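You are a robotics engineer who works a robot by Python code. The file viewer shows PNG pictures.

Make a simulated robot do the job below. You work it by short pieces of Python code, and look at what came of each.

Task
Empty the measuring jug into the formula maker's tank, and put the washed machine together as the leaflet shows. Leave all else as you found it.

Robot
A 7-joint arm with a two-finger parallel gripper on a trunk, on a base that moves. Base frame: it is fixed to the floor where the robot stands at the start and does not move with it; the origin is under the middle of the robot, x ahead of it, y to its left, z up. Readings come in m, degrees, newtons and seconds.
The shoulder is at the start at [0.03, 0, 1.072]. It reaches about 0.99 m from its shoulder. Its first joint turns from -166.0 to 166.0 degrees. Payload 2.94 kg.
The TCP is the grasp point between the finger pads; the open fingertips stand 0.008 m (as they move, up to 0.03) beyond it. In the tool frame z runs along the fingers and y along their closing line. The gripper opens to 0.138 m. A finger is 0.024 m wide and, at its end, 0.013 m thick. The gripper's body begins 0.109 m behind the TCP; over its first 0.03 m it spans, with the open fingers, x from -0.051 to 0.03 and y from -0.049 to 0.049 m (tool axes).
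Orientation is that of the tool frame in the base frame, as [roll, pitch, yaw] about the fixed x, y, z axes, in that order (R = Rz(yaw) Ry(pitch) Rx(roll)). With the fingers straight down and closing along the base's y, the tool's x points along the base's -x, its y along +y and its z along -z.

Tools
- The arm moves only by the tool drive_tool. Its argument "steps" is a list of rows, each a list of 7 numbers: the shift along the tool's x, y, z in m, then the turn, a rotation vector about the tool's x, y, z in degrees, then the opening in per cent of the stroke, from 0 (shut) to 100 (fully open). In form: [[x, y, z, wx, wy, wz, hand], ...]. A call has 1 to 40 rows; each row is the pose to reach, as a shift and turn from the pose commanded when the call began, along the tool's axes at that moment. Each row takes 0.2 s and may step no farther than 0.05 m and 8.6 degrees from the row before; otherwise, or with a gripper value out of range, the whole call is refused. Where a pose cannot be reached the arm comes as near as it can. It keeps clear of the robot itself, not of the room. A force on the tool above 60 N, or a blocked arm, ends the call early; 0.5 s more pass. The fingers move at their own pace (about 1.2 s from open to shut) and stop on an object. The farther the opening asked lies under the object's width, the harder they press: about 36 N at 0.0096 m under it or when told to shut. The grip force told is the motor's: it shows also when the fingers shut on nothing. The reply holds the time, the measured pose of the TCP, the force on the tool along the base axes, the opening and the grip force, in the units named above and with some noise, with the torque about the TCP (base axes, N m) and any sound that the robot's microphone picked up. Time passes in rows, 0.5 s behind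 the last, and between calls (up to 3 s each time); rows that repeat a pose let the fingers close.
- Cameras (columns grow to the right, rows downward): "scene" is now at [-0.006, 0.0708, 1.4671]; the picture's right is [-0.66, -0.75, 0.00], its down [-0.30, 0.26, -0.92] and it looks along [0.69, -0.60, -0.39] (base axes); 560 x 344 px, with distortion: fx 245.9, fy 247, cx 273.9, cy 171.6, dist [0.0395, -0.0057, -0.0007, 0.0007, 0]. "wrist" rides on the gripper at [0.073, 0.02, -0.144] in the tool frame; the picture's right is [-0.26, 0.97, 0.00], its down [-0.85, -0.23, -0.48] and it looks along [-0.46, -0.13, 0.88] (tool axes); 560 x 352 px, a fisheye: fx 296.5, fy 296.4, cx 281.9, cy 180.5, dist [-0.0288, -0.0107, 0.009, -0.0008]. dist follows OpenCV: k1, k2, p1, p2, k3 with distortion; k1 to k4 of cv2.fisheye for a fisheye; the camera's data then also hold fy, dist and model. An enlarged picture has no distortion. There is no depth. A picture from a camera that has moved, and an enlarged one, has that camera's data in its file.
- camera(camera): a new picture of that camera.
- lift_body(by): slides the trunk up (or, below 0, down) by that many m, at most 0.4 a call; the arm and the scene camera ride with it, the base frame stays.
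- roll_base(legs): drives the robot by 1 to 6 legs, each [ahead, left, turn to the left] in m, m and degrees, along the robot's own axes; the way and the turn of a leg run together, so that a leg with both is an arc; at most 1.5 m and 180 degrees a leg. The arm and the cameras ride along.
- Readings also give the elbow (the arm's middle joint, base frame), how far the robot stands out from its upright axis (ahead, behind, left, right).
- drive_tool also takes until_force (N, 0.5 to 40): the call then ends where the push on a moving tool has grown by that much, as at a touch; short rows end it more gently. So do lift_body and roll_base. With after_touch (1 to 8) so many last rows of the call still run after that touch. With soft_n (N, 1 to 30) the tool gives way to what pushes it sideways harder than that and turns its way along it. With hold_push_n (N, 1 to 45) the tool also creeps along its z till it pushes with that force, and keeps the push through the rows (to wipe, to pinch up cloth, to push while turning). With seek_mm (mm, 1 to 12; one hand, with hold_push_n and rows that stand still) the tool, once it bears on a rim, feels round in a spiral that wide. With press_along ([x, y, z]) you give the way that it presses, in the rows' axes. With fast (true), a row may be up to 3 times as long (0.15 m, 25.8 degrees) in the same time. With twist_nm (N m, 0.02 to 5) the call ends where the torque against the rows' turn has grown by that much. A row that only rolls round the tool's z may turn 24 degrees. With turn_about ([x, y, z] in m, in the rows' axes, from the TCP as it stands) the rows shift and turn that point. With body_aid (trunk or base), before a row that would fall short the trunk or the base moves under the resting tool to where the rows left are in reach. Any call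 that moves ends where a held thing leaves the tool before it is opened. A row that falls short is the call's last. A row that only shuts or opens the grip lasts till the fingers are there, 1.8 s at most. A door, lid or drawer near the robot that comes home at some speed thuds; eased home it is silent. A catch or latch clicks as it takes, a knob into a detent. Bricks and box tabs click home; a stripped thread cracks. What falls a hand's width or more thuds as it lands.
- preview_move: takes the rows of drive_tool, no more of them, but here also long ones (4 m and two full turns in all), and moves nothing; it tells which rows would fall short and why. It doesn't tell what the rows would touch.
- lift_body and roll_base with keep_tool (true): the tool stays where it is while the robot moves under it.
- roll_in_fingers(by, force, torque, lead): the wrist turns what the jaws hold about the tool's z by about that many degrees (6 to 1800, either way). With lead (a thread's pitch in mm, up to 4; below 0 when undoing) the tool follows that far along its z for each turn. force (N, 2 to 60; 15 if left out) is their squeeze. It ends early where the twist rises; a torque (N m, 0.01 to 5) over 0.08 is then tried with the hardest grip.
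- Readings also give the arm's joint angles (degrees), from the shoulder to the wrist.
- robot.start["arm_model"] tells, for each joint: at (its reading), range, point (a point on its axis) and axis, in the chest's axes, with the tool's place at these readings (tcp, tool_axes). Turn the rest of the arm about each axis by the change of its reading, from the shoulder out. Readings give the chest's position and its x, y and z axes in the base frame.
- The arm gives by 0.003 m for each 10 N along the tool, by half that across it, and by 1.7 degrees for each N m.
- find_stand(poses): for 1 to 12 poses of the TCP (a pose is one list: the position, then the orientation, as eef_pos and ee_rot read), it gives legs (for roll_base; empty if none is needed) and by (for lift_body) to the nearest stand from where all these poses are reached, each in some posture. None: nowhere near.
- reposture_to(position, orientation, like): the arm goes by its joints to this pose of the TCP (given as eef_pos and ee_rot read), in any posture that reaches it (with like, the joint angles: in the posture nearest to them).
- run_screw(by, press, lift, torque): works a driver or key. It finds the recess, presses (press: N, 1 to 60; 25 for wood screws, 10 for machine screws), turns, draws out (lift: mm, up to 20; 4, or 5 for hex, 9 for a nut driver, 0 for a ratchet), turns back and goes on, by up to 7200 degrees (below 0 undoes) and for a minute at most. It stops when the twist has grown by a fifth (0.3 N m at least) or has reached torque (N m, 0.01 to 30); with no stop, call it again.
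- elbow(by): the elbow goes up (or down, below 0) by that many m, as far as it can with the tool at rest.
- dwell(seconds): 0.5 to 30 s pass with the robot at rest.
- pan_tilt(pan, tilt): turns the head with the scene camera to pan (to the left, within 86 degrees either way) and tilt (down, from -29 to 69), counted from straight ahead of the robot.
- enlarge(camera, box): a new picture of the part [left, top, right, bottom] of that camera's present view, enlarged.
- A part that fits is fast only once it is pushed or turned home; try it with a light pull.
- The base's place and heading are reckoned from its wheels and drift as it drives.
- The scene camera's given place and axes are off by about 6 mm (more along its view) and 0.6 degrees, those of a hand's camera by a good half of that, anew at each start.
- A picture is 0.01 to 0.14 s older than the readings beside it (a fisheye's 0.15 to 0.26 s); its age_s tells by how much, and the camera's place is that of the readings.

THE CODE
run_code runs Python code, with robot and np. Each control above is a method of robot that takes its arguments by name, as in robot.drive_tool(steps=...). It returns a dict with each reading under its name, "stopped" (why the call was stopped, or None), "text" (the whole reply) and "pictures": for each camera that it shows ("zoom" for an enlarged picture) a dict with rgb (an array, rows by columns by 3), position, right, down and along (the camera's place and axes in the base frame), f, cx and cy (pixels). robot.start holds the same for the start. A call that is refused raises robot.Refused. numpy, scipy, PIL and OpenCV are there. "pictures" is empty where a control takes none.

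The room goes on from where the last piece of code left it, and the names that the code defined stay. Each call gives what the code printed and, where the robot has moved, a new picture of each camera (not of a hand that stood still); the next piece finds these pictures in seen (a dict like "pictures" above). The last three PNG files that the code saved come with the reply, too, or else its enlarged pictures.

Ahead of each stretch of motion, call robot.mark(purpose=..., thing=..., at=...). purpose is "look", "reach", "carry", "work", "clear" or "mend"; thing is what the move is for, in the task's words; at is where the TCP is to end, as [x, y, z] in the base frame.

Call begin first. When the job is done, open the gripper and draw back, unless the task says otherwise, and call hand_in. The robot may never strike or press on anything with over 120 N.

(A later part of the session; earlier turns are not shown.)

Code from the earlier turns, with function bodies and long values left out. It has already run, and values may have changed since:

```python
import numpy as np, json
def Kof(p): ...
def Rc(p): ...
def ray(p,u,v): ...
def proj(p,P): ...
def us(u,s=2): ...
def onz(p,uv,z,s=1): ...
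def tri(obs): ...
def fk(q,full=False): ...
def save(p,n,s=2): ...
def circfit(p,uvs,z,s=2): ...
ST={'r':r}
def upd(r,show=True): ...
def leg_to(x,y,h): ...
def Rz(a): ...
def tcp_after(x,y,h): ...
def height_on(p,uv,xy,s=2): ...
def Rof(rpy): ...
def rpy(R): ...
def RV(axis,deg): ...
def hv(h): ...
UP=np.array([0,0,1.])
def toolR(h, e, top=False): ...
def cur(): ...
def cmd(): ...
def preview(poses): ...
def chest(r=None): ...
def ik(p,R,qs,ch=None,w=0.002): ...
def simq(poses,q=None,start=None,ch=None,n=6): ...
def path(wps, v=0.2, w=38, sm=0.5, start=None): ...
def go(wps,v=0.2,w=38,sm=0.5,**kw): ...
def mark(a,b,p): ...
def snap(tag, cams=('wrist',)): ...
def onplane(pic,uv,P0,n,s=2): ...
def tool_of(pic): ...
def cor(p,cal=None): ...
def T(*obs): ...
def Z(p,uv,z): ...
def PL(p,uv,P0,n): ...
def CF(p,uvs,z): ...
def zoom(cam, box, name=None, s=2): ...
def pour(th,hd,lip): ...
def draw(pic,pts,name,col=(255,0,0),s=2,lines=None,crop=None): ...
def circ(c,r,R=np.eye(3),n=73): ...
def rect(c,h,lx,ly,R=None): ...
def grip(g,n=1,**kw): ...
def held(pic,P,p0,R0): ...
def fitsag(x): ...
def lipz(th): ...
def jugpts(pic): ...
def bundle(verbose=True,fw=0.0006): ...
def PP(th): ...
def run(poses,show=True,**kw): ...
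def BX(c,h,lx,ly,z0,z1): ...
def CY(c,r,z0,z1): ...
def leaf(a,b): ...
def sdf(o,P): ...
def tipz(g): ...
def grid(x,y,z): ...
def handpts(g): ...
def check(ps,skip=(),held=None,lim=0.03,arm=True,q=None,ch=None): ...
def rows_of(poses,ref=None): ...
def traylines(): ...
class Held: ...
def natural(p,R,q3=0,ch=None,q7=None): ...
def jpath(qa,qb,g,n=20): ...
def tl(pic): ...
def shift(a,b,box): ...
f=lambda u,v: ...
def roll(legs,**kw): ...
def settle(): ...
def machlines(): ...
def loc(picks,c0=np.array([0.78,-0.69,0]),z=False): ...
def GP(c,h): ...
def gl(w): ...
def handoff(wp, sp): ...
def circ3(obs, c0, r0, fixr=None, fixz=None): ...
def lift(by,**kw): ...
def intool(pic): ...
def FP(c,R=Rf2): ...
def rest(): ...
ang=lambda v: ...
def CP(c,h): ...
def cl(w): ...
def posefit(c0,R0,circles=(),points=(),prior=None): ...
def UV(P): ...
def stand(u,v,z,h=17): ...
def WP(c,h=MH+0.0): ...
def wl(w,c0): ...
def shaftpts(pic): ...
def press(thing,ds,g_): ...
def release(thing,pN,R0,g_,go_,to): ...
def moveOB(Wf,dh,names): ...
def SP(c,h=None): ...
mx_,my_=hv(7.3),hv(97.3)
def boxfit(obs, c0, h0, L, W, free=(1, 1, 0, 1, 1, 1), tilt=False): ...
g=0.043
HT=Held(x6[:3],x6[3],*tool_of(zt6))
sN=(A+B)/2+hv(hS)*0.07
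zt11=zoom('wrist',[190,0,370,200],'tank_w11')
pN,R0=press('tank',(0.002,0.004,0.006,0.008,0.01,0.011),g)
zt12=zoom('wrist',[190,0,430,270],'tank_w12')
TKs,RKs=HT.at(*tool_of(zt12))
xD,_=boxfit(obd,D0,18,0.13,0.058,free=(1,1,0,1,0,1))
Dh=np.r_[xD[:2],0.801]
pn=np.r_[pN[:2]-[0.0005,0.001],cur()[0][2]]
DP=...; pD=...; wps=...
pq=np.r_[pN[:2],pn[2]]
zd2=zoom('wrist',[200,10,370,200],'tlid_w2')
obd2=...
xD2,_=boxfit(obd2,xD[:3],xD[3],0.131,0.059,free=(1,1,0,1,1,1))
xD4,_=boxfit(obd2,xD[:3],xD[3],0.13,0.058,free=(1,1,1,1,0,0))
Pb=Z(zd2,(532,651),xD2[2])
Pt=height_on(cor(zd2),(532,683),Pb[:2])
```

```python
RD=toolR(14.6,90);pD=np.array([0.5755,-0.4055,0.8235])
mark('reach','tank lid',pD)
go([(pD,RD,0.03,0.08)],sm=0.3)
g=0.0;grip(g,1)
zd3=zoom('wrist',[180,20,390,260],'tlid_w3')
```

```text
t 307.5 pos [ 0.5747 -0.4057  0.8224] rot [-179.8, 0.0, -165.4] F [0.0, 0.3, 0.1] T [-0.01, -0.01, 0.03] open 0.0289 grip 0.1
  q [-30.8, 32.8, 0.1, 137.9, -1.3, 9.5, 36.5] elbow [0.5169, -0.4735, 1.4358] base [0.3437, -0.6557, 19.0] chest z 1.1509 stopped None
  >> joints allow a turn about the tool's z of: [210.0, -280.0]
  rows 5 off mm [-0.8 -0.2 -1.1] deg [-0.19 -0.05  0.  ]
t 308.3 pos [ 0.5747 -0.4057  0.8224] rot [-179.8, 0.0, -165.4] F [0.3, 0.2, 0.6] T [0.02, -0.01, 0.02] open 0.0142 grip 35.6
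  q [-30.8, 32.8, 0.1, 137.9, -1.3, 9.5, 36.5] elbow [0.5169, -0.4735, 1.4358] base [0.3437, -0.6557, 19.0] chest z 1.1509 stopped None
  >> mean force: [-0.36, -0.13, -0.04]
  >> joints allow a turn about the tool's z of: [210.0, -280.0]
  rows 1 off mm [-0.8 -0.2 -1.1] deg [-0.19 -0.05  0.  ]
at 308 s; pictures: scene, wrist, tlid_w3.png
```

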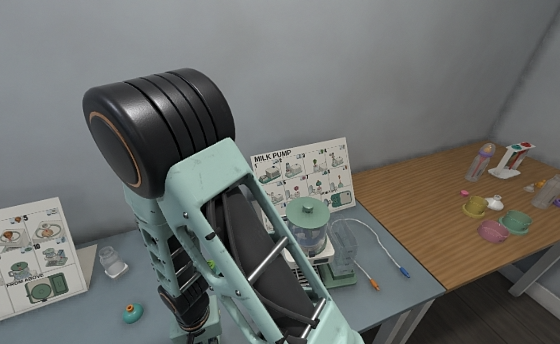

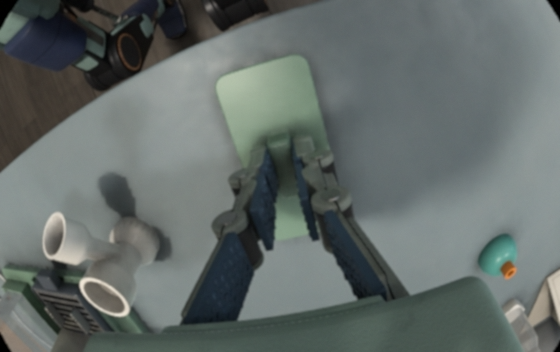

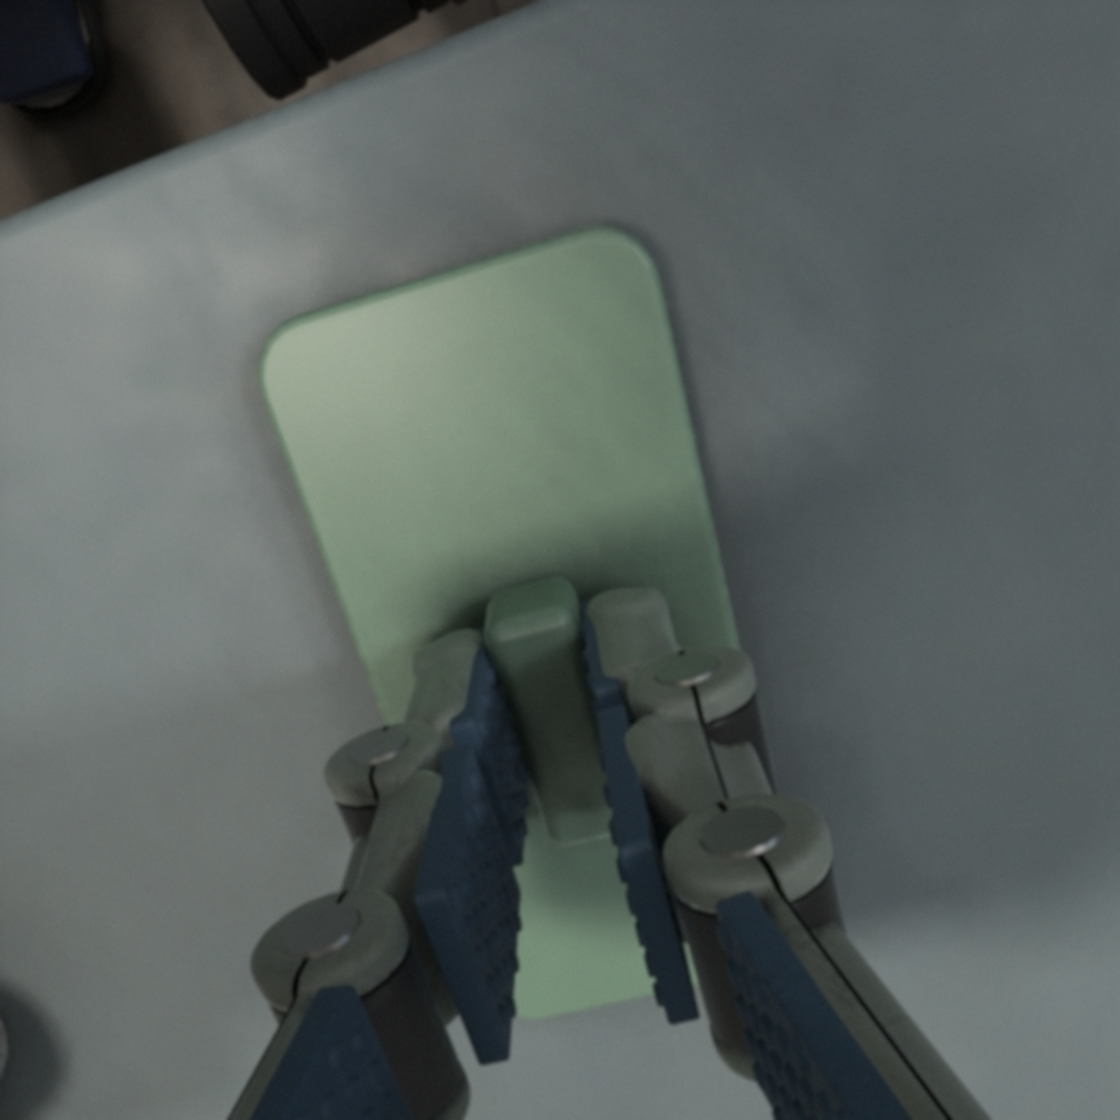

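```python
obd3=[(zd3,'y-',0,[(266,400),(322,555),(382,718)]),(zd3,'y+',0,[(661,285),(700,470),(738,640)]),(zd3,'x-',0,[(305,319),(450,275),(590,231)]),(zd3,'x+',0,[(560,1015),(650,995)])]
xD5,_=boxfit(obd3,xD4[:3],xD4[3],0.13,0.059,free=(1,1,1,1,0,1))
HD=Held(xD5[:3],xD5[3],*tool_of(zd3));print(HD.c)
p0,R0=cmd()
hov=TKs+UP*0.036+mx_*0.002-my_*0.008
wb=[(p0+UP*0.07,R0,g,0.14)]+[HD.tool(c,h)+(g,) for c,h in (([0.615,-0.51,0.96],12),([0.635,-0.68,0.99],8),([0.665,-0.812,0.995],7.2))]+[HD.tool(hov+UP*0.006-mx_*0.03,7.2)+(g,0.16),HD.tool(hov,7.2)+(g,0.08)]
pb=path(wb);check(pb[2:],held=(0.014,HD.pts(DP)),lim=0.05)
preview(pb)
zm4=zoom('scene',[280,190,368,295],'mach_s4')
```

```text
box [ 0.5772 -0.4054  0.7918 14.4655  0.13    0.0591  0.      0.    ] res mm 0.24
[-0.0017  0.0002  0.0299]
rows 21 near {'table': (0.0461, 0), 'head': (0.0227, 7), 'ring': (0.0311, 9), 'cont': (0.0283, 10), 'tank': (0.025, 20), 'col': (0.036, 20)}
  ik err 0.0 q end [ 13.  27. -32. 103.  17.  55. -40.] min [-30.  -8. -38. 103.  -5.  17. -41.] max [ 13.  27.   1. 144.  17.  55.  36.]
every row is in reach
at 308 s; pictures: scene, wrist, mach_s4.png
```

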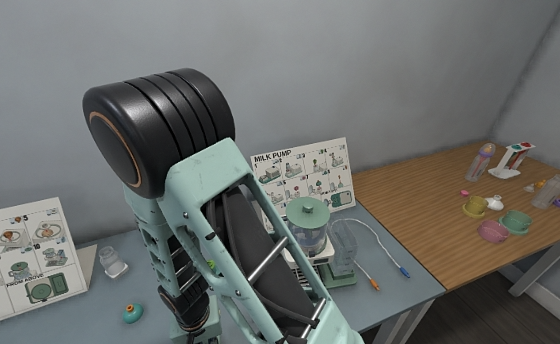

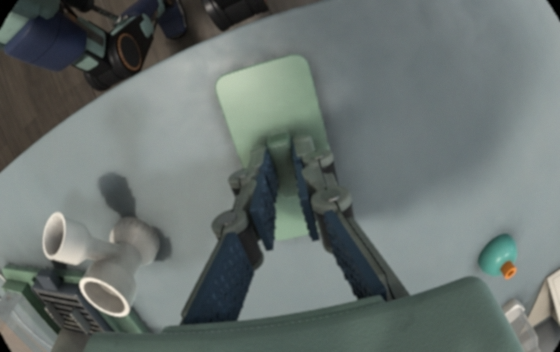

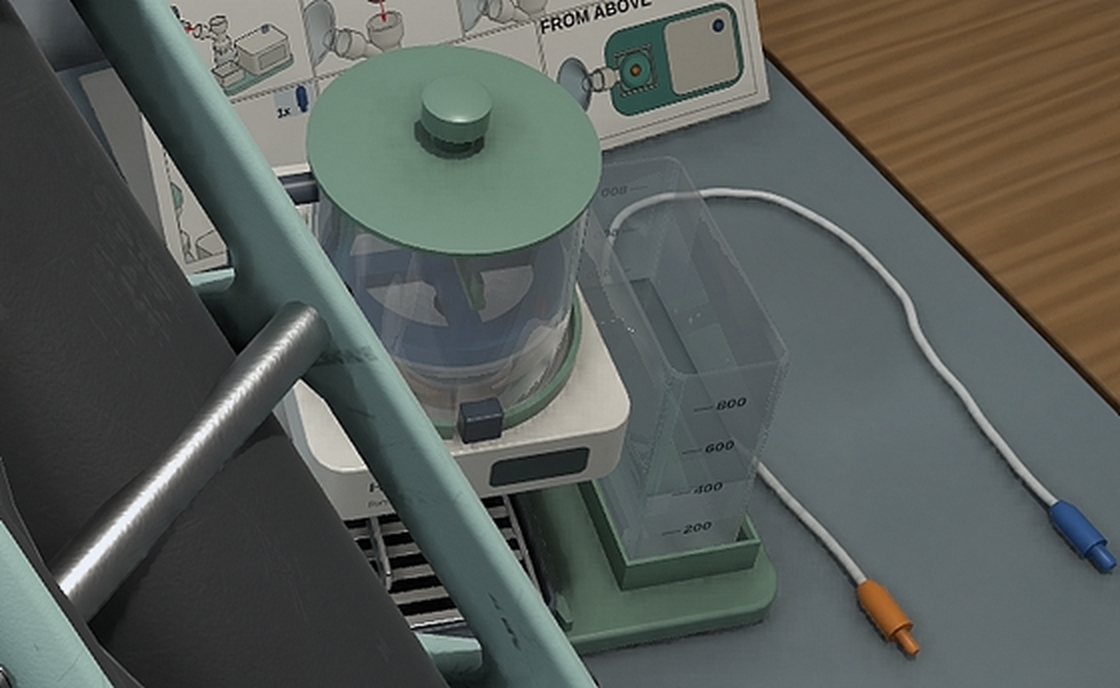

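```python
pF,RF=HD.tool(TKs+UP*0.003,7.2)
mark('carry','tank lid',pF)
run(pb)
rest();settle()
zd4=zoom('wrist',[195,5,365,175],'tlid_w4')
c_,R_=HD.at(*tool_of(zd4));print(c_-TKs,rpy(R_))
draw(zd4,None,'a1',lines=[rect(c_,0,0.13,0.0591,R_),rect(TKs,7.1,0.13,0.058),rect(np.r_[sN[:2],0.817],7.3,0.14,0.068)])
```

```text
t 313.2 pos [ 0.8236 -0.8036  1.0133] rot [-179.7, -0.4, -172.8] F [0.6, -0.1, -0.9] T [0.0, 0.02, 0.01] open 0.0142 grip 36.0
  q [11.3, 27.4, -34.1, 102.7, 17.7, 55.6, -41.0] elbow [0.564, -0.6356, 1.4565] base [0.3437, -0.6557, 19.0] chest z 1.1504 stopped None
  >> joints allow a turn about the tool's z of: [250.0, -150.0]
  rows 23 off mm [ 0.5 -2.8  2.2] deg [-0.09  0.18 -0.21]
[ 0.0021 -0.0097  0.0377] [-0.0136  0.22    7.0331]
at 314 s; pictures: scene, wrist, tlid_w4.png, a1.png
```

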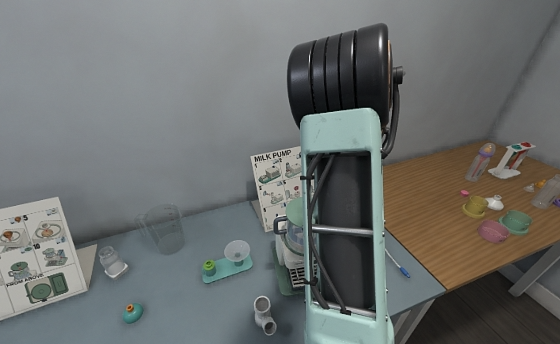

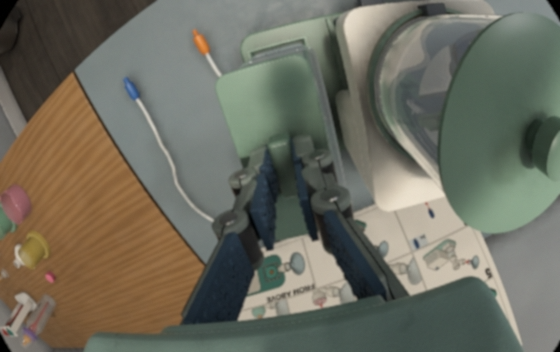

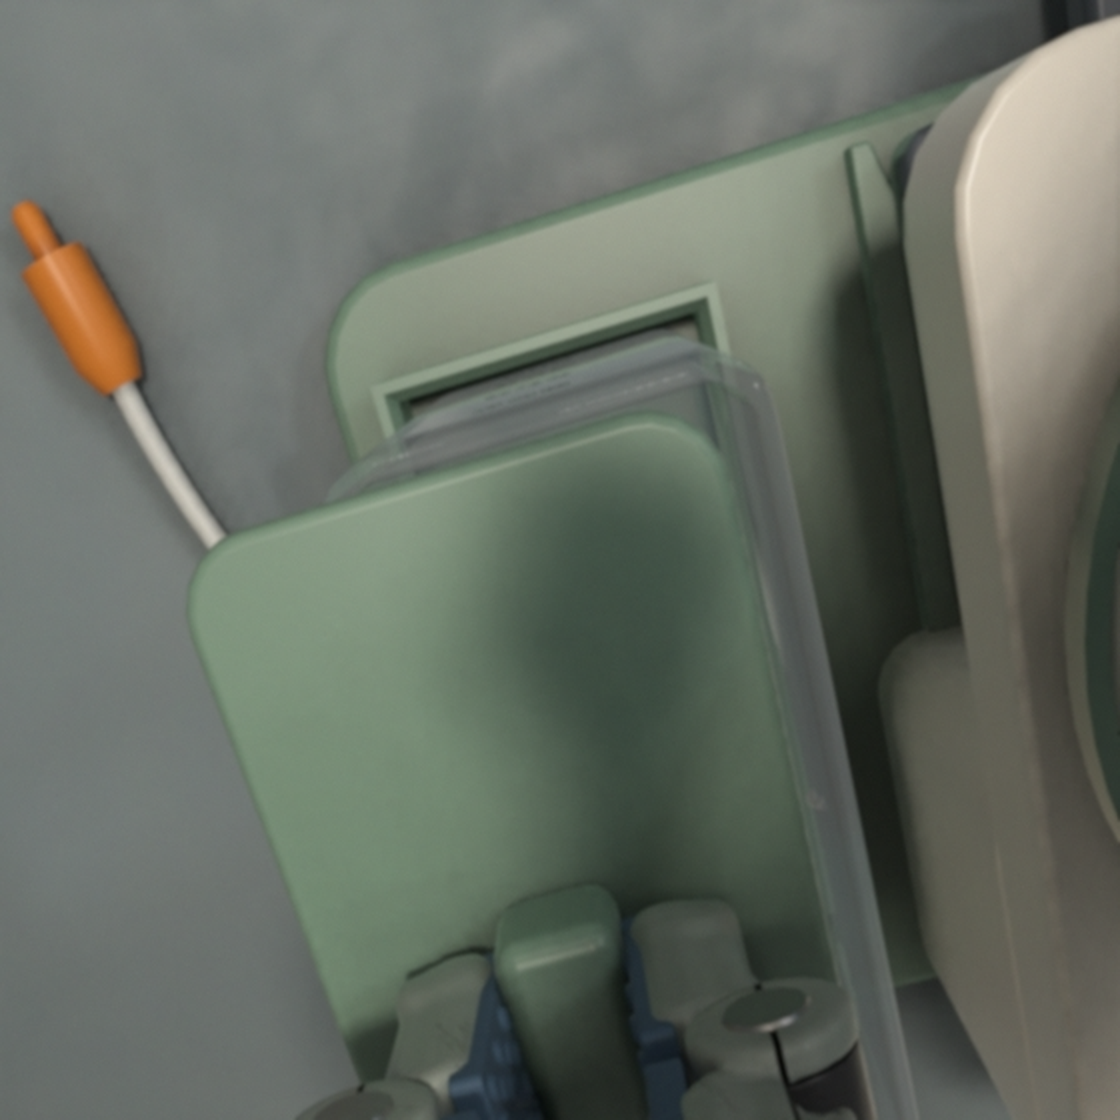

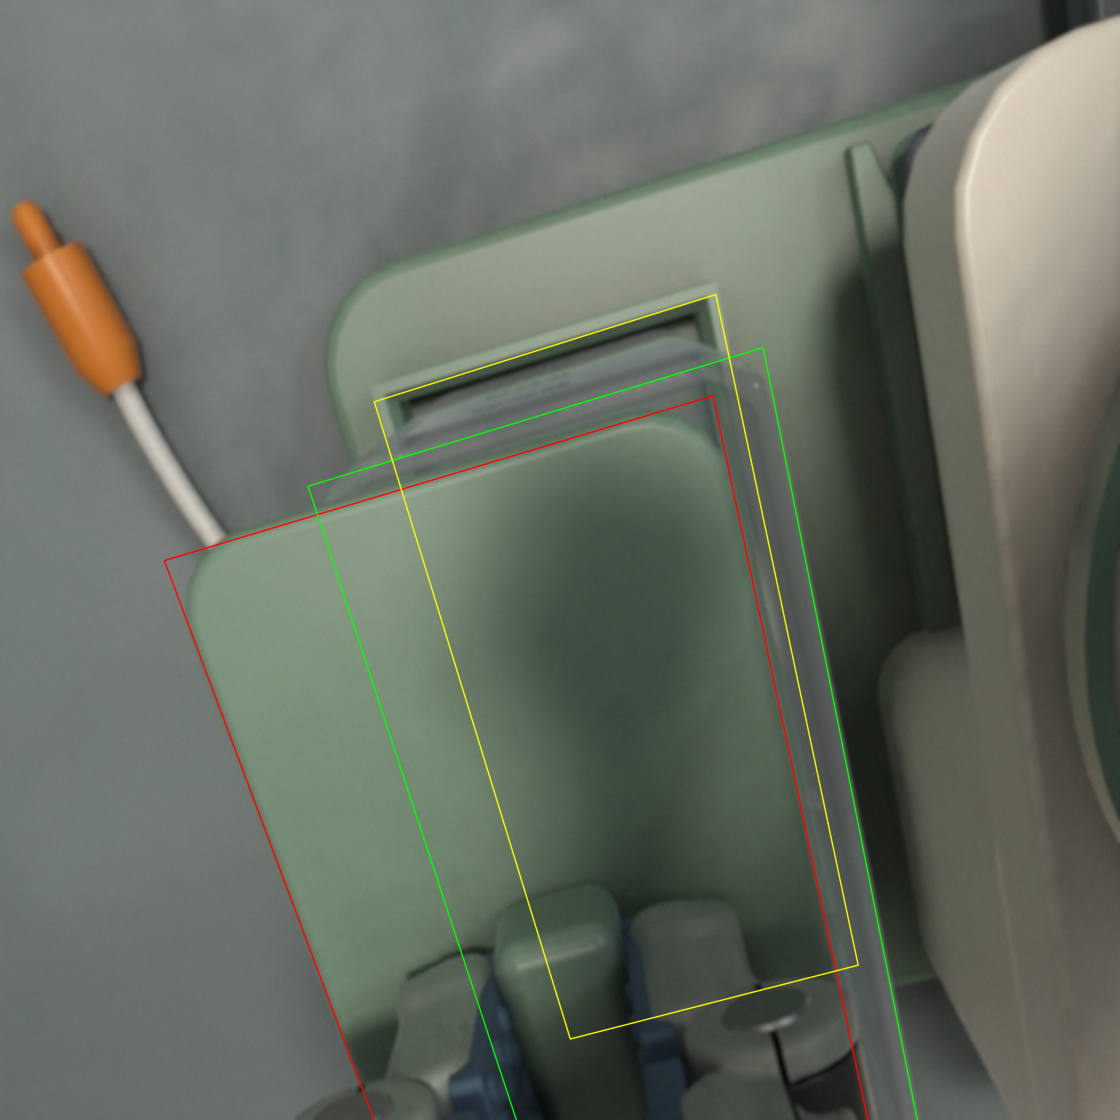

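```python
obr=[(zd4,'y+',0,[(771,400),(830,680),(915,1115)]),(zd4,'x-',0,[(470,429),(690,363)])]
xr,_=boxfit(obr,TKs,7.1,0.13,0.058,free=(1,1,0,1,0,0))
d=np.r_[(xr[:3]-c_)[:2],0];print(d)
p0,R0=cmd();R1=Rz(xr[3]-rpy(R_)[2])@R0
mark('carry','tank lid',p0+d-UP*0.035)
go([(p0+d-UP*0.014,R1,g,0.04),(p0+d-UP*0.021,R1,g,0.025)],sm=0.3)
zd5=zoom('wrist',[195,5,365,175],'tlid_w5')
c5,R5=HD.at(*tool_of(zd5));print(c5-xr[:3],rpy(R5))
draw(zd5,None,'a1',lines=[rect(c5,0,0.13,0.0591,R5),rect(xr[:3],xr[3],0.13,0.058),np.array([Z(zd4,uv,0.817) for uv in [(386,432),(373,391),(716,284),(729,345)]])])
```

```text
box [ 0.821  -0.793   0.9452  7.1158  0.13    0.058   0.      0.    ] res mm 0.21
[-0.0028  0.0095  0.    ]
t 315.2 pos [ 0.8202 -0.7923  0.9908] rot [-179.8, -0.3, -172.8] F [0.5, -0.1, 0.1] T [0.0, -0.01, 0.03] open 0.0142 grip 35.3
  q [10.7, 28.4, -33.0, 105.3, 18.7, 51.9, -40.7] elbow [0.5725, -0.6343, 1.4535] base [0.3437, -0.6557, 19.0] chest z 1.1504 stopped None
  >> joints allow a turn about the tool's z of: [250.0, -190.0]
  rows 6 off mm [ 0.7  0.9 -1. ] deg [ 0.07 -0.12 -0.13]
[-0.0002  0.0004  0.0136] [-0.042   0.1566  7.1137]
at 315 s; pictures: scene, wrist, tlid_w5.png, a1.png
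```

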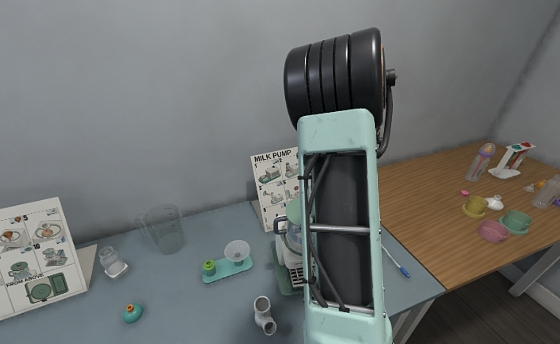

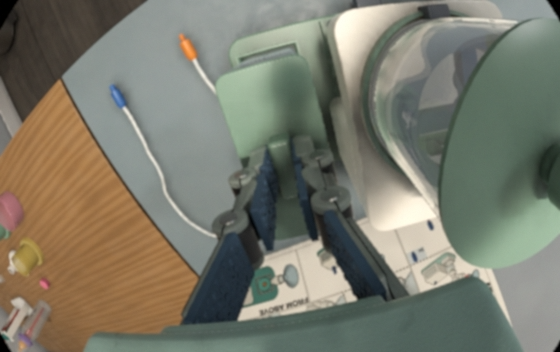

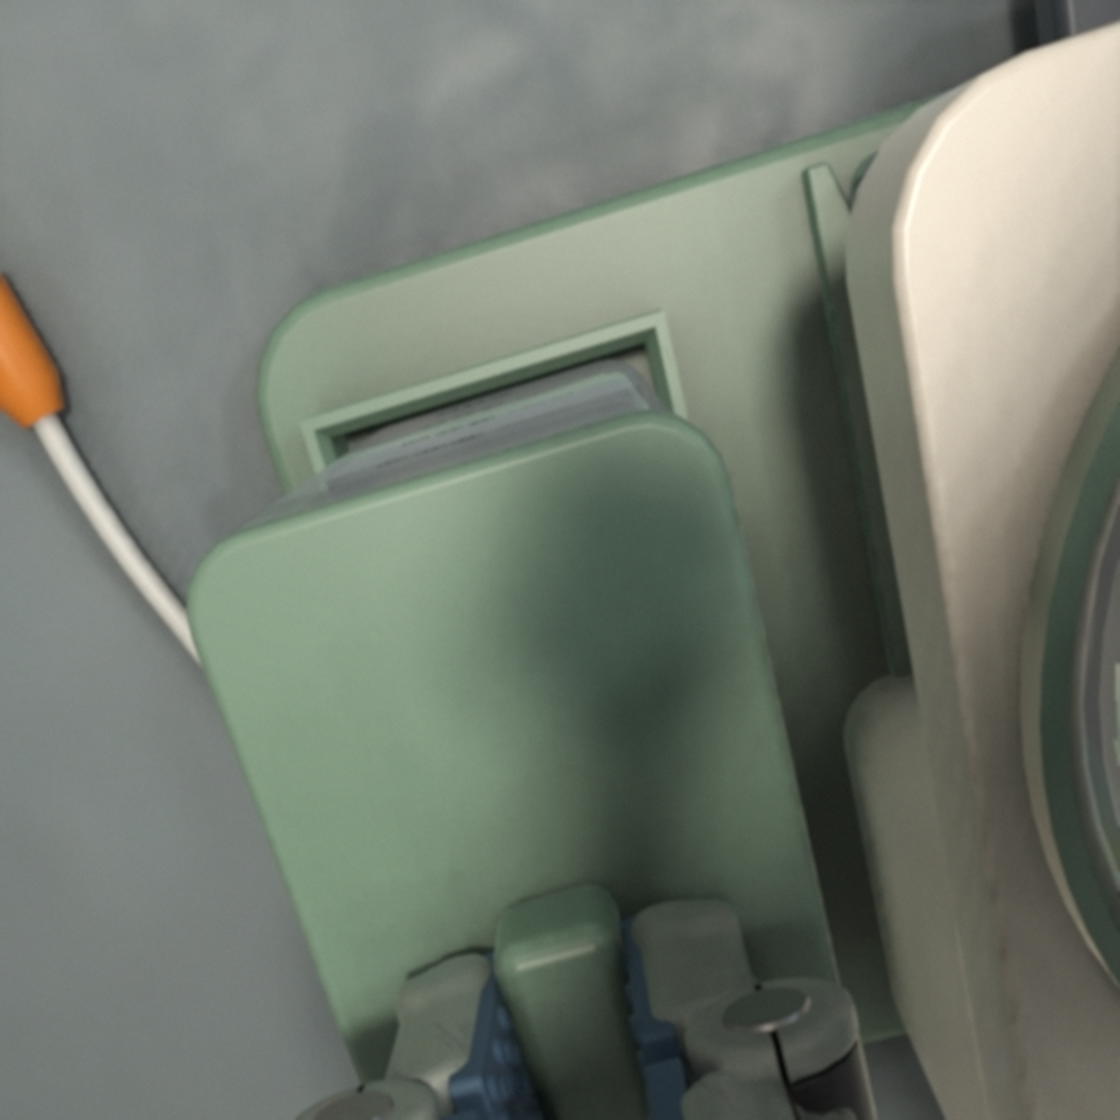

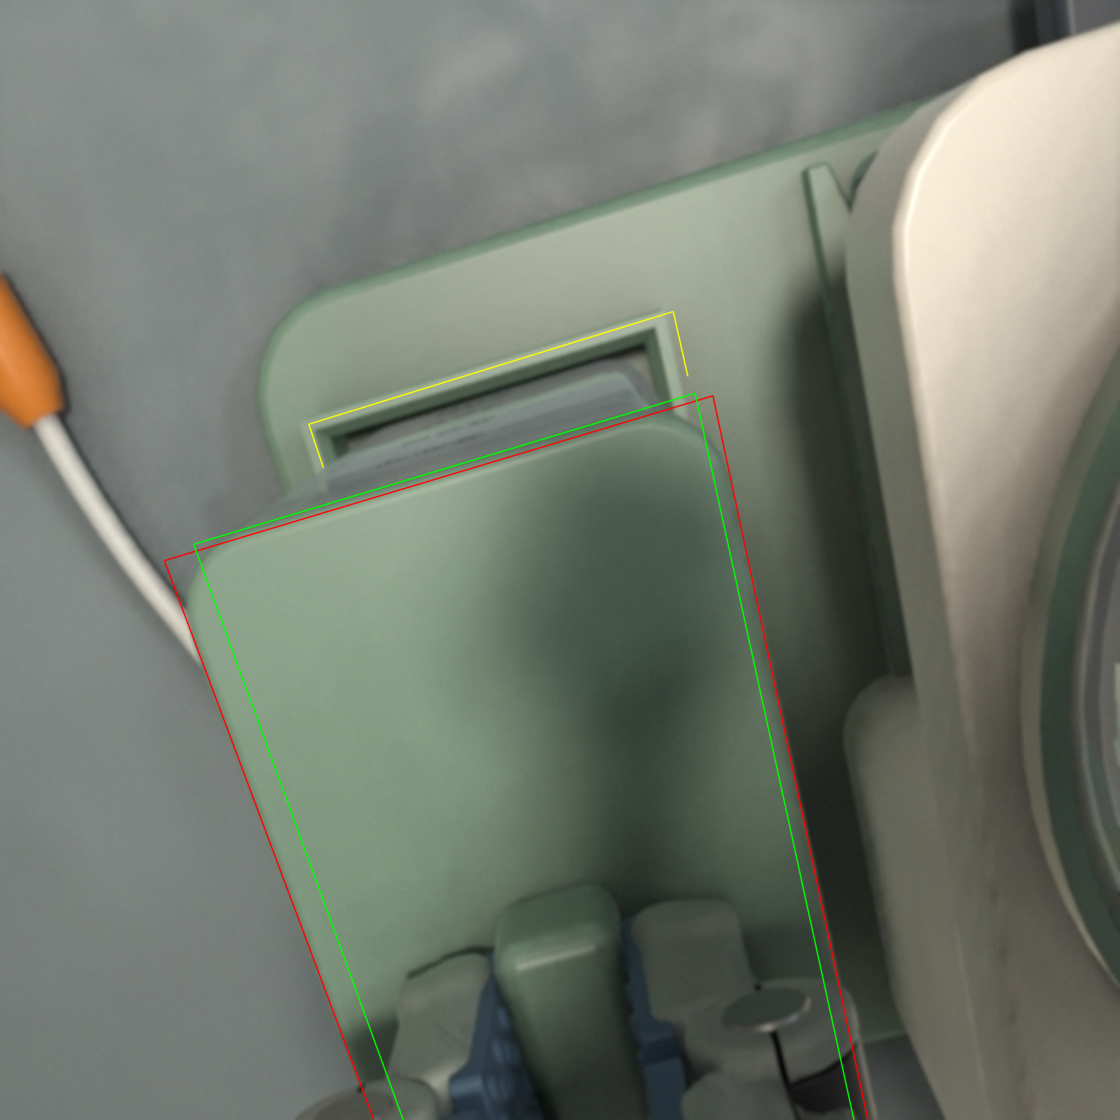

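```python
p0,R0=cmd();d=-0.0012*my_
go([(p0+d-UP*0.001,R0,g,0.01),(p0+d-UP*0.019,R0,g,0.018)],sm=0.2,until_force=6,soft_n=2)
zd6=zoom('wrist',[195,5,365,175],'tlid_w6')
print(HD.at(*cur())[0]-xr[:3],HD.at(*tool_of(zd6))[0]-xr[:3])
```

```text
t 316.6 pos [ 0.8205 -0.7935  0.9835] rot [-179.8, -0.3, -172.8] F [0.8, -0.4, 0.2] T [0.01, -0.02, 0.0] open 0.0142 grip 35.5
  q [11.2, 28.9, -32.6, 105.7, 19.1, 51.1, -41.1] elbow [0.5744, -0.638, 1.4534] base [0.3438, -0.6557, 19.0] chest z 1.1503 stopped stopped in row 5: the force on the tool changed by as much as was asked; the commanded pose now lies on the row's line, as far along as the tool got
  >> joints allow a turn about the tool's z of: [250.0, -190.0]
  >> stopped in row 5: the force on the tool changed by as much as was asked; the commanded pose now lies on the row's line, as far along as the tool got
[ 0.001  -0.0002  0.0084] [ 0.0004 -0.0002  0.0084]
at 317 s; pictures: scene, wrist, tlid_w6.png
```

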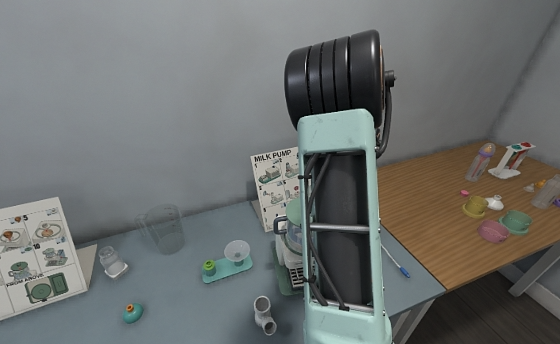

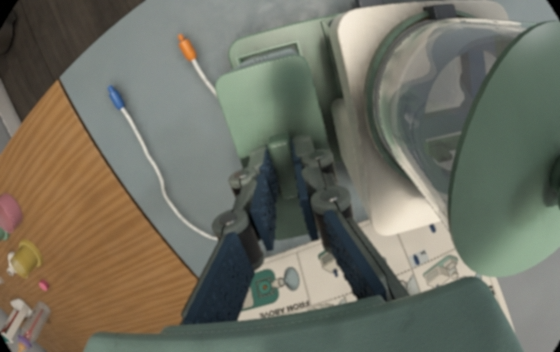

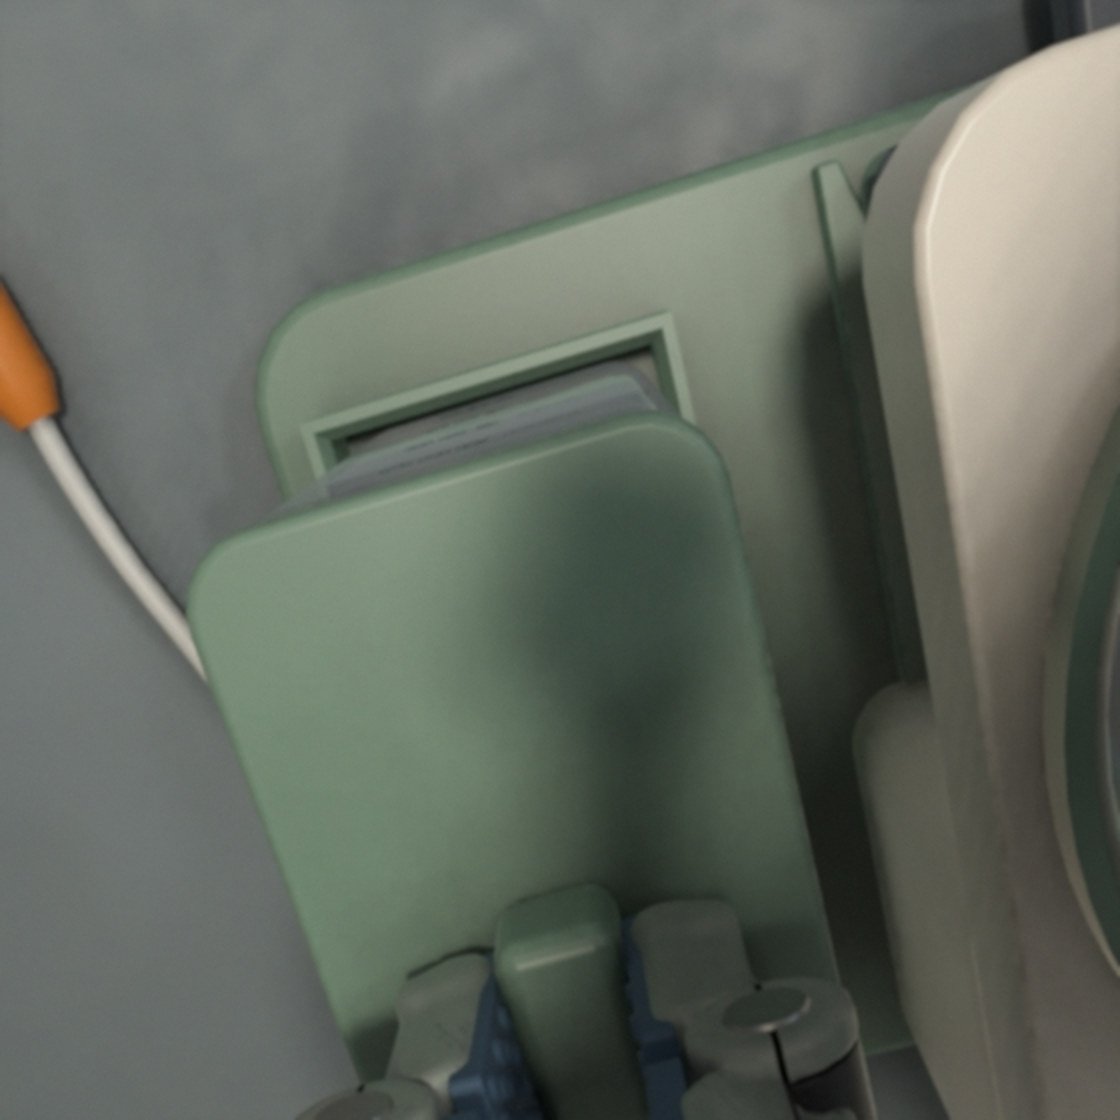

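```python
from scipy.optimize import brentq
def seatz(pic,a,b,w=0.068): return brentq(lambda z:np.linalg.norm(Z(pic,a,z)-Z(pic,b,z))-w,0.7,0.9)
z11=seatz(zt11,(643,232),(278,350));z12=seatz(zt12,(473,223),(217,305));z6=seatz(zd6,(670,314),(302,428));z5=seatz(zd5,(665,313),(302,425))
print('tank rim over seat',HT.at(*tool_of(zt11))[0][2]-z11,HT.at(*tool_of(zt12))[0][2]-z12)
print('lid top over seat',HD.at(*tool_of(zd6))[0][2]-z6,'before',HD.at(*tool_of(zd5))[0][2]-z5)
Lr=np.linalg.norm((Z(zt11,(797,75),z11-0.016)-Z(zt11,(278,350),z11))[:2])
z6b=brentq(lambda z:np.linalg.norm((Z(zd6,(827,163),z-0.016)-Z(zd6,(302,428),z))[:2])-Lr,0.7,0.9);print('by rail',HD.at(*tool_of(zd6))[0][2]-z6b)
print(z11,z12,z6,z5,z6b)
zd7=zoom('wrist',[215,35,320,95],'tlid_w7')
zd8=zoom('scene',[300,195,390,300],'tlid_s8')
```

```text
tank rim over seat 0.12839452798821116 0.13012791111981248
lid top over seat 0.13778854993021983 before 0.1424851676041382
by rail 0.13659920448468954
0.8168192584746494 0.8150511023329561 0.8157618630478676 0.8162980421098605 0.8169512084933979
at 317 s; pictures: tlid_w7.png, tlid_s8.png
```

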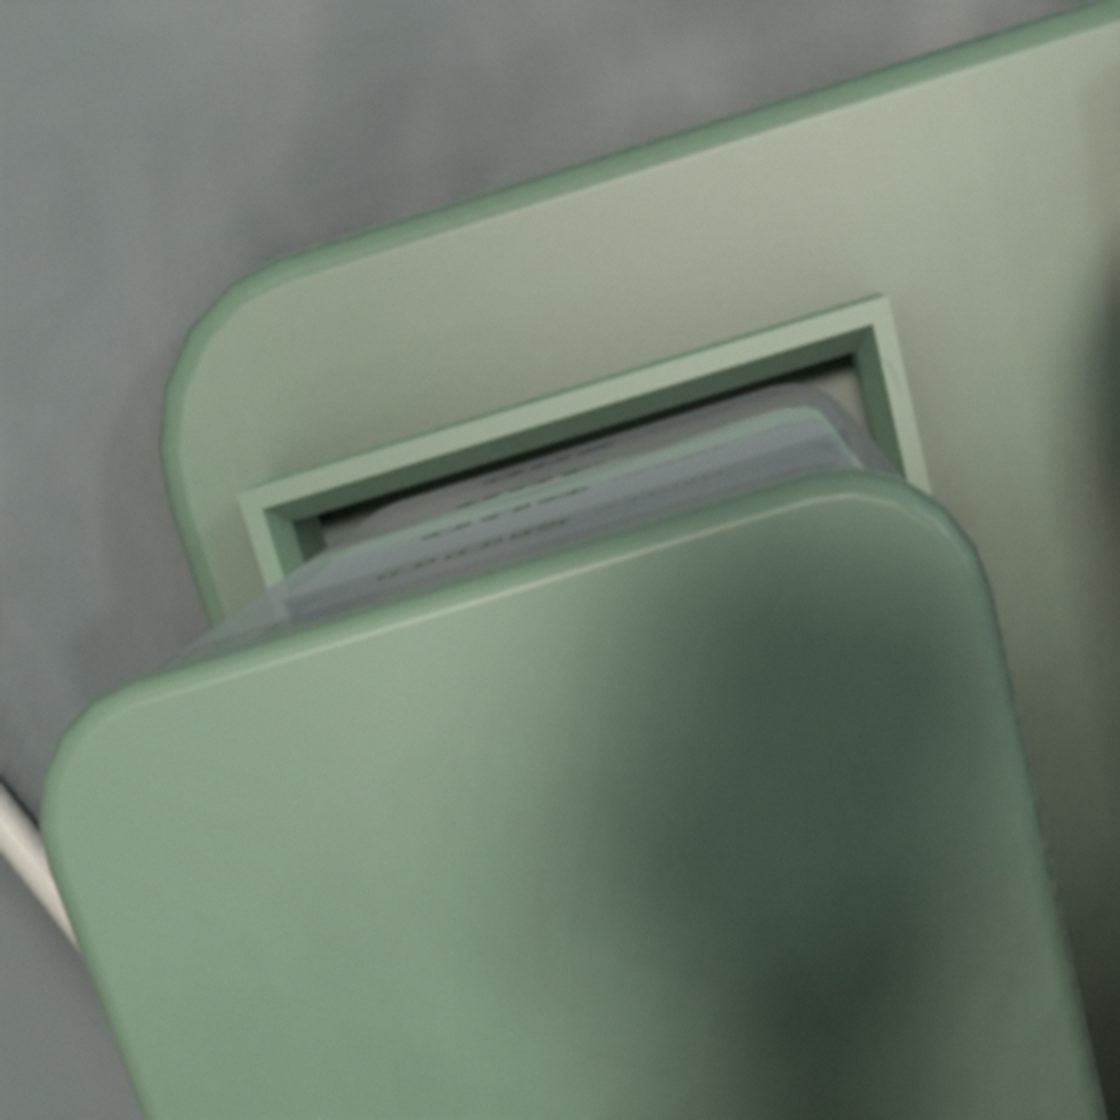

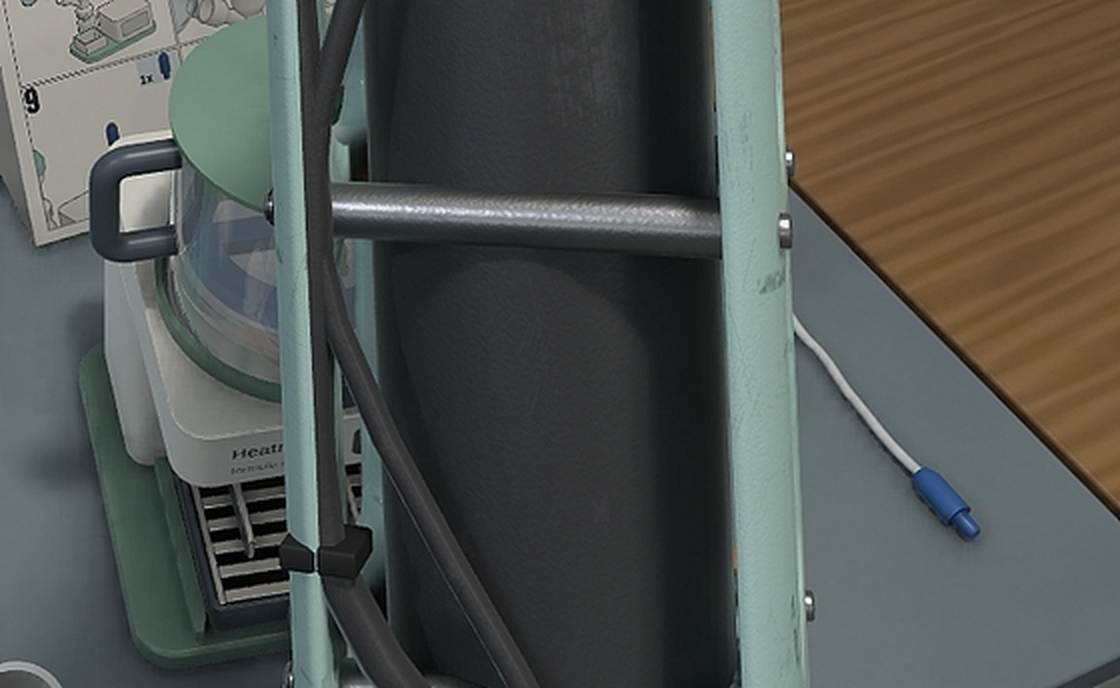

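```python
pN,R0=press('tank lid',(0.002,0.004,0.006,0.008,0.01,0.012),g)
zd9=zoom('wrist',[195,5,365,175],'tlid_w9')
print(HD.at(*cur())[0]-xr[:3],HD.at(*tool_of(zd9))[0]-xr[:3])
```

```text
t 318.0 pos [ 0.8195 -0.7941  0.9822] rot [-179.8, 0.1, -172.7] F [-4.6, 0.5, 25.9] T [0.14, 0.08, 0.0] open 0.0142 grip 35.9
  q [11.5, 29.3, -32.3, 105.6, 19.4, 50.7, -41.5] elbow [0.5719, -0.6356, 1.45] base [0.3437, -0.6557, 19.0] chest z 1.1512 stopped None
  >> joints allow a turn about the tool's z of: [250.0, -200.0]
  >> heard: snap
  rows 6 off mm [-0.5 -0.8 10.7] deg [ 0.25 -0.49 -0.01]
[ 0.0002 -0.0008  0.0071] [-0.0004  0.0003  0.0065]
at 318 s; pictures: scene, wrist, tlid_w9.png
```

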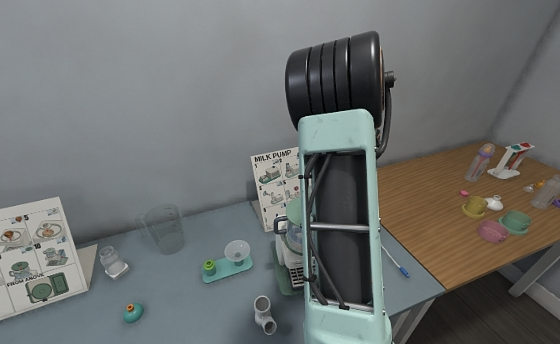

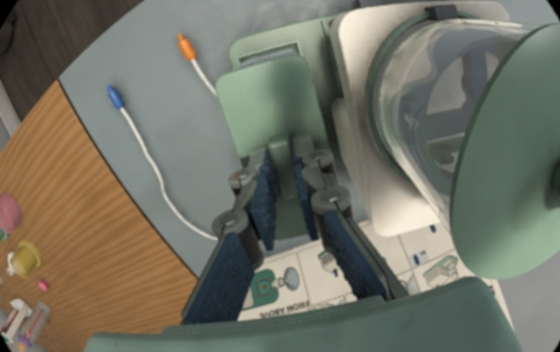

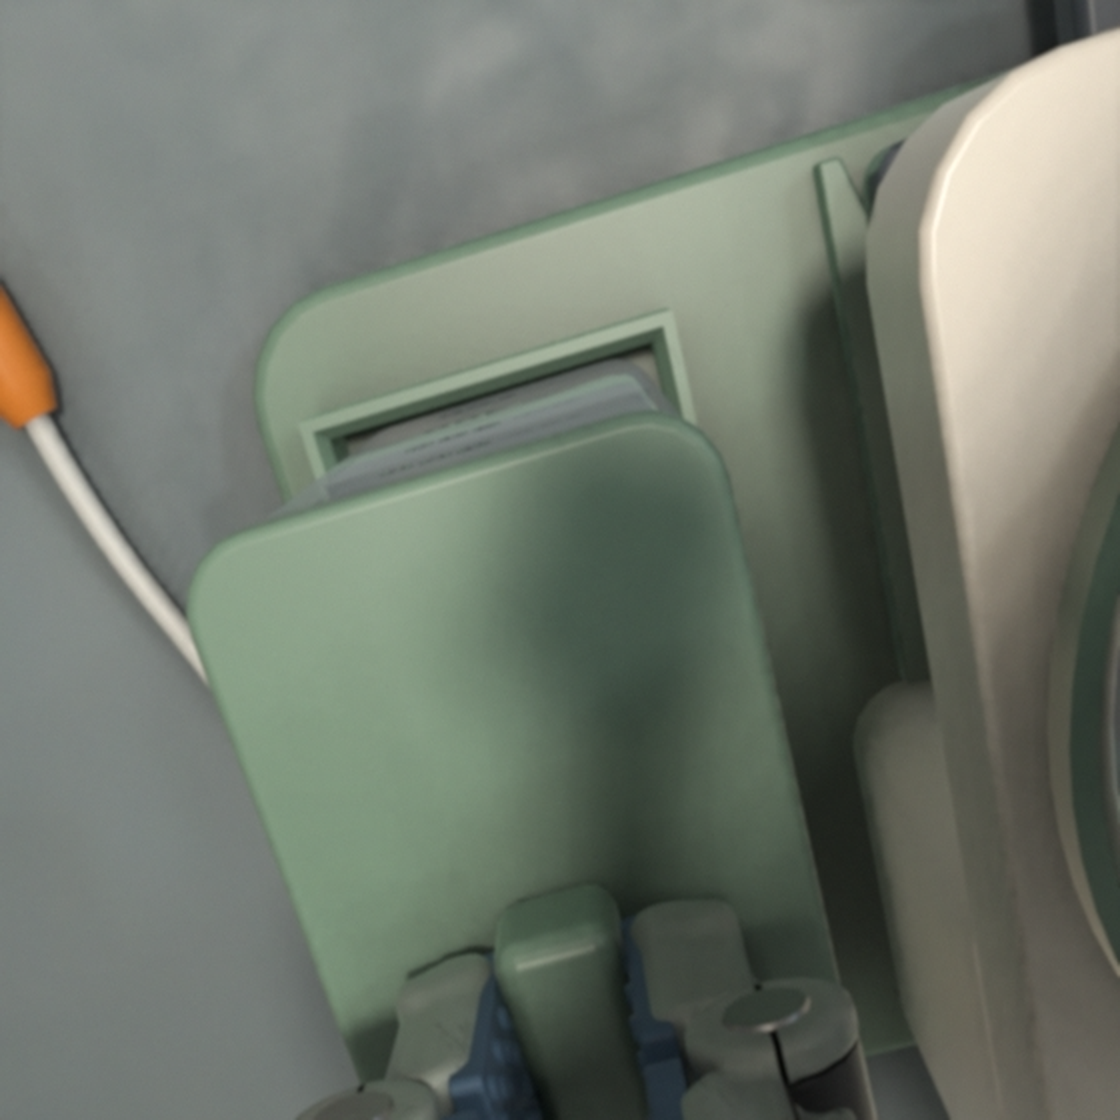

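```python
pn=np.r_[pN[:2],cur()[0][2]]
mark('work','tank lid',pn+UP*0.002)
run([(pn-UP*0.005,R0,g),(pn,R0,g),(pn+UP*0.0028,R0,g),(pn+UP*0.0028,R0,g),(pn+UP*0.0028,R0,g)])
# plan the way out: up, then toward the robot and to the right, so that both cameras see the machine
ST0=ST['g'];ST['g']=0.034
pE=np.array([0.66,-0.98,1.10]);RE=toolR(25,72)
wps=[(pn+UP*0.04,R0,0.036,0.1),(pn+UP*0.07-mx_*0.05-my_*0.06,R0,0.05),(pE,RE,0.138)]
ps=path(wps,start=(pn,R0));ST['g']=ST0
check(ps,lim=0.05,skip=('tank',));preview(ps)
```

```text
t 319.1 pos [ 0.8201 -0.7931  0.9828] rot [-179.8, -0.4, -172.7] F [-0.5, 0.2, -5.5] T [-0.01, 0.03, -0.03] open 0.0142 grip 36.5
  q [11.4, 29.0, -32.4, 105.6, 19.0, 51.1, -41.1] elbow [0.5743, -0.6381, 1.4532] base [0.3438, -0.6557, 19.0] chest z 1.1497 stopped None
  >> mean force: [-0.27, -0.34, -5.12]
  >> joints allow a turn about the tool's z of: [250.0, -190.0]
  rows 5 off mm [ 0.1  0.2 -2.2] deg [ 0.19  0.01 -0.01]
rows 11 near {'col': (0.0229, 0), 'head': (0.0229, 0), 'cont': (0.0211, 1), 'ring': (0.0284, 0)}
  ik err 0.0 q end [  44.   14.  -40.  108.   30.   65. -103.] min [  11.   13.  -40.  104.   15.   51. -103.] max [ 44.  29. -33. 110.  30.  65. -40.]
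every row is in reach
at 319 s; pictures: scene, wrist
```

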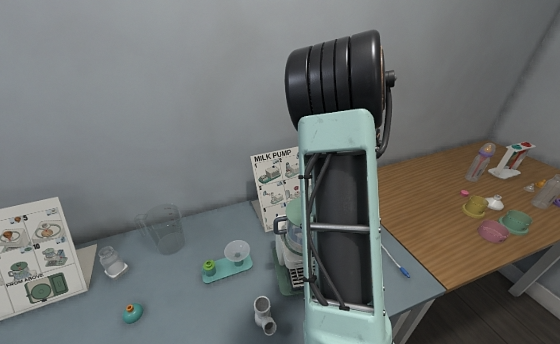

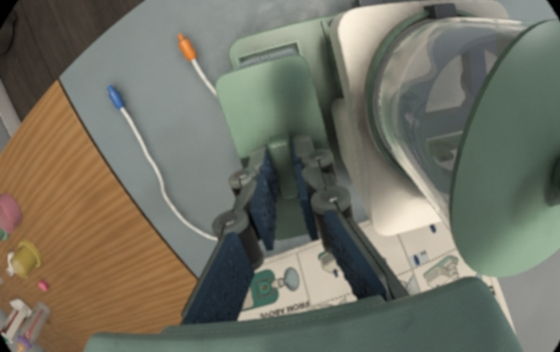

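```python
RE=toolR(35,74)
mark('clear','tank lid',pE)
run([(pn-UP*0.0003,R0,g),(pn-UP*0.0003,R0,0.034)])
go([(pn+UP*0.04,R0,0.036,0.1),(pn+UP*0.07-mx_*0.05-my_*0.06,R0,0.05),(pE,RE,0.138)])
zf1=zoom('scene',[262,188,372,302],'fin_s')
zf2=zoom('scene',[0,185,290,344],'fin_s2')
```

```text
t 320.0 pos [ 0.8216 -0.7926  0.9827] rot [-179.7, -0.4, -172.7] F [0.3, -0.5, -0.1] T [-0.02, 0.01, -0.01] open 0.034 grip 0.0
  q [11.3, 29.1, -32.3, 105.6, 19.0, 51.0, -41.0] elbow [0.5742, -0.6355, 1.4486] base [0.3438, -0.6557, 19.0] chest z 1.1498 stopped None
  >> joints allow a turn about the tool's z of: [250.0, -200.0]
  rows 2 off mm [1.6 0.7 0.8] deg [ 0.09 -0.01 -0.01]
t 322.7 pos [ 0.6596 -0.9801  1.0998] rot [-179.8, 16.2, -144.7] F [0.1, -0.3, 0.3] T [-0.02, -0.01, 0.03] open 0.1374 grip 0.0
  q [47.6, 15.3, -35.9, 105.0, 27.2, 67.5, -110.7] elbow [0.4699, -0.7231, 1.4903] base [0.3437, -0.6557, 19.0] chest z 1.1498 stopped None
  >> joints allow a turn about the tool's z of: [310.0, -60.0]
  rows 11 off mm [-0.4 -0.1 -0.2] deg [-0.04 -0.27  0.24]
at 323 s; pictures: scene, wrist, fin_s.png, fin_s2.png
```

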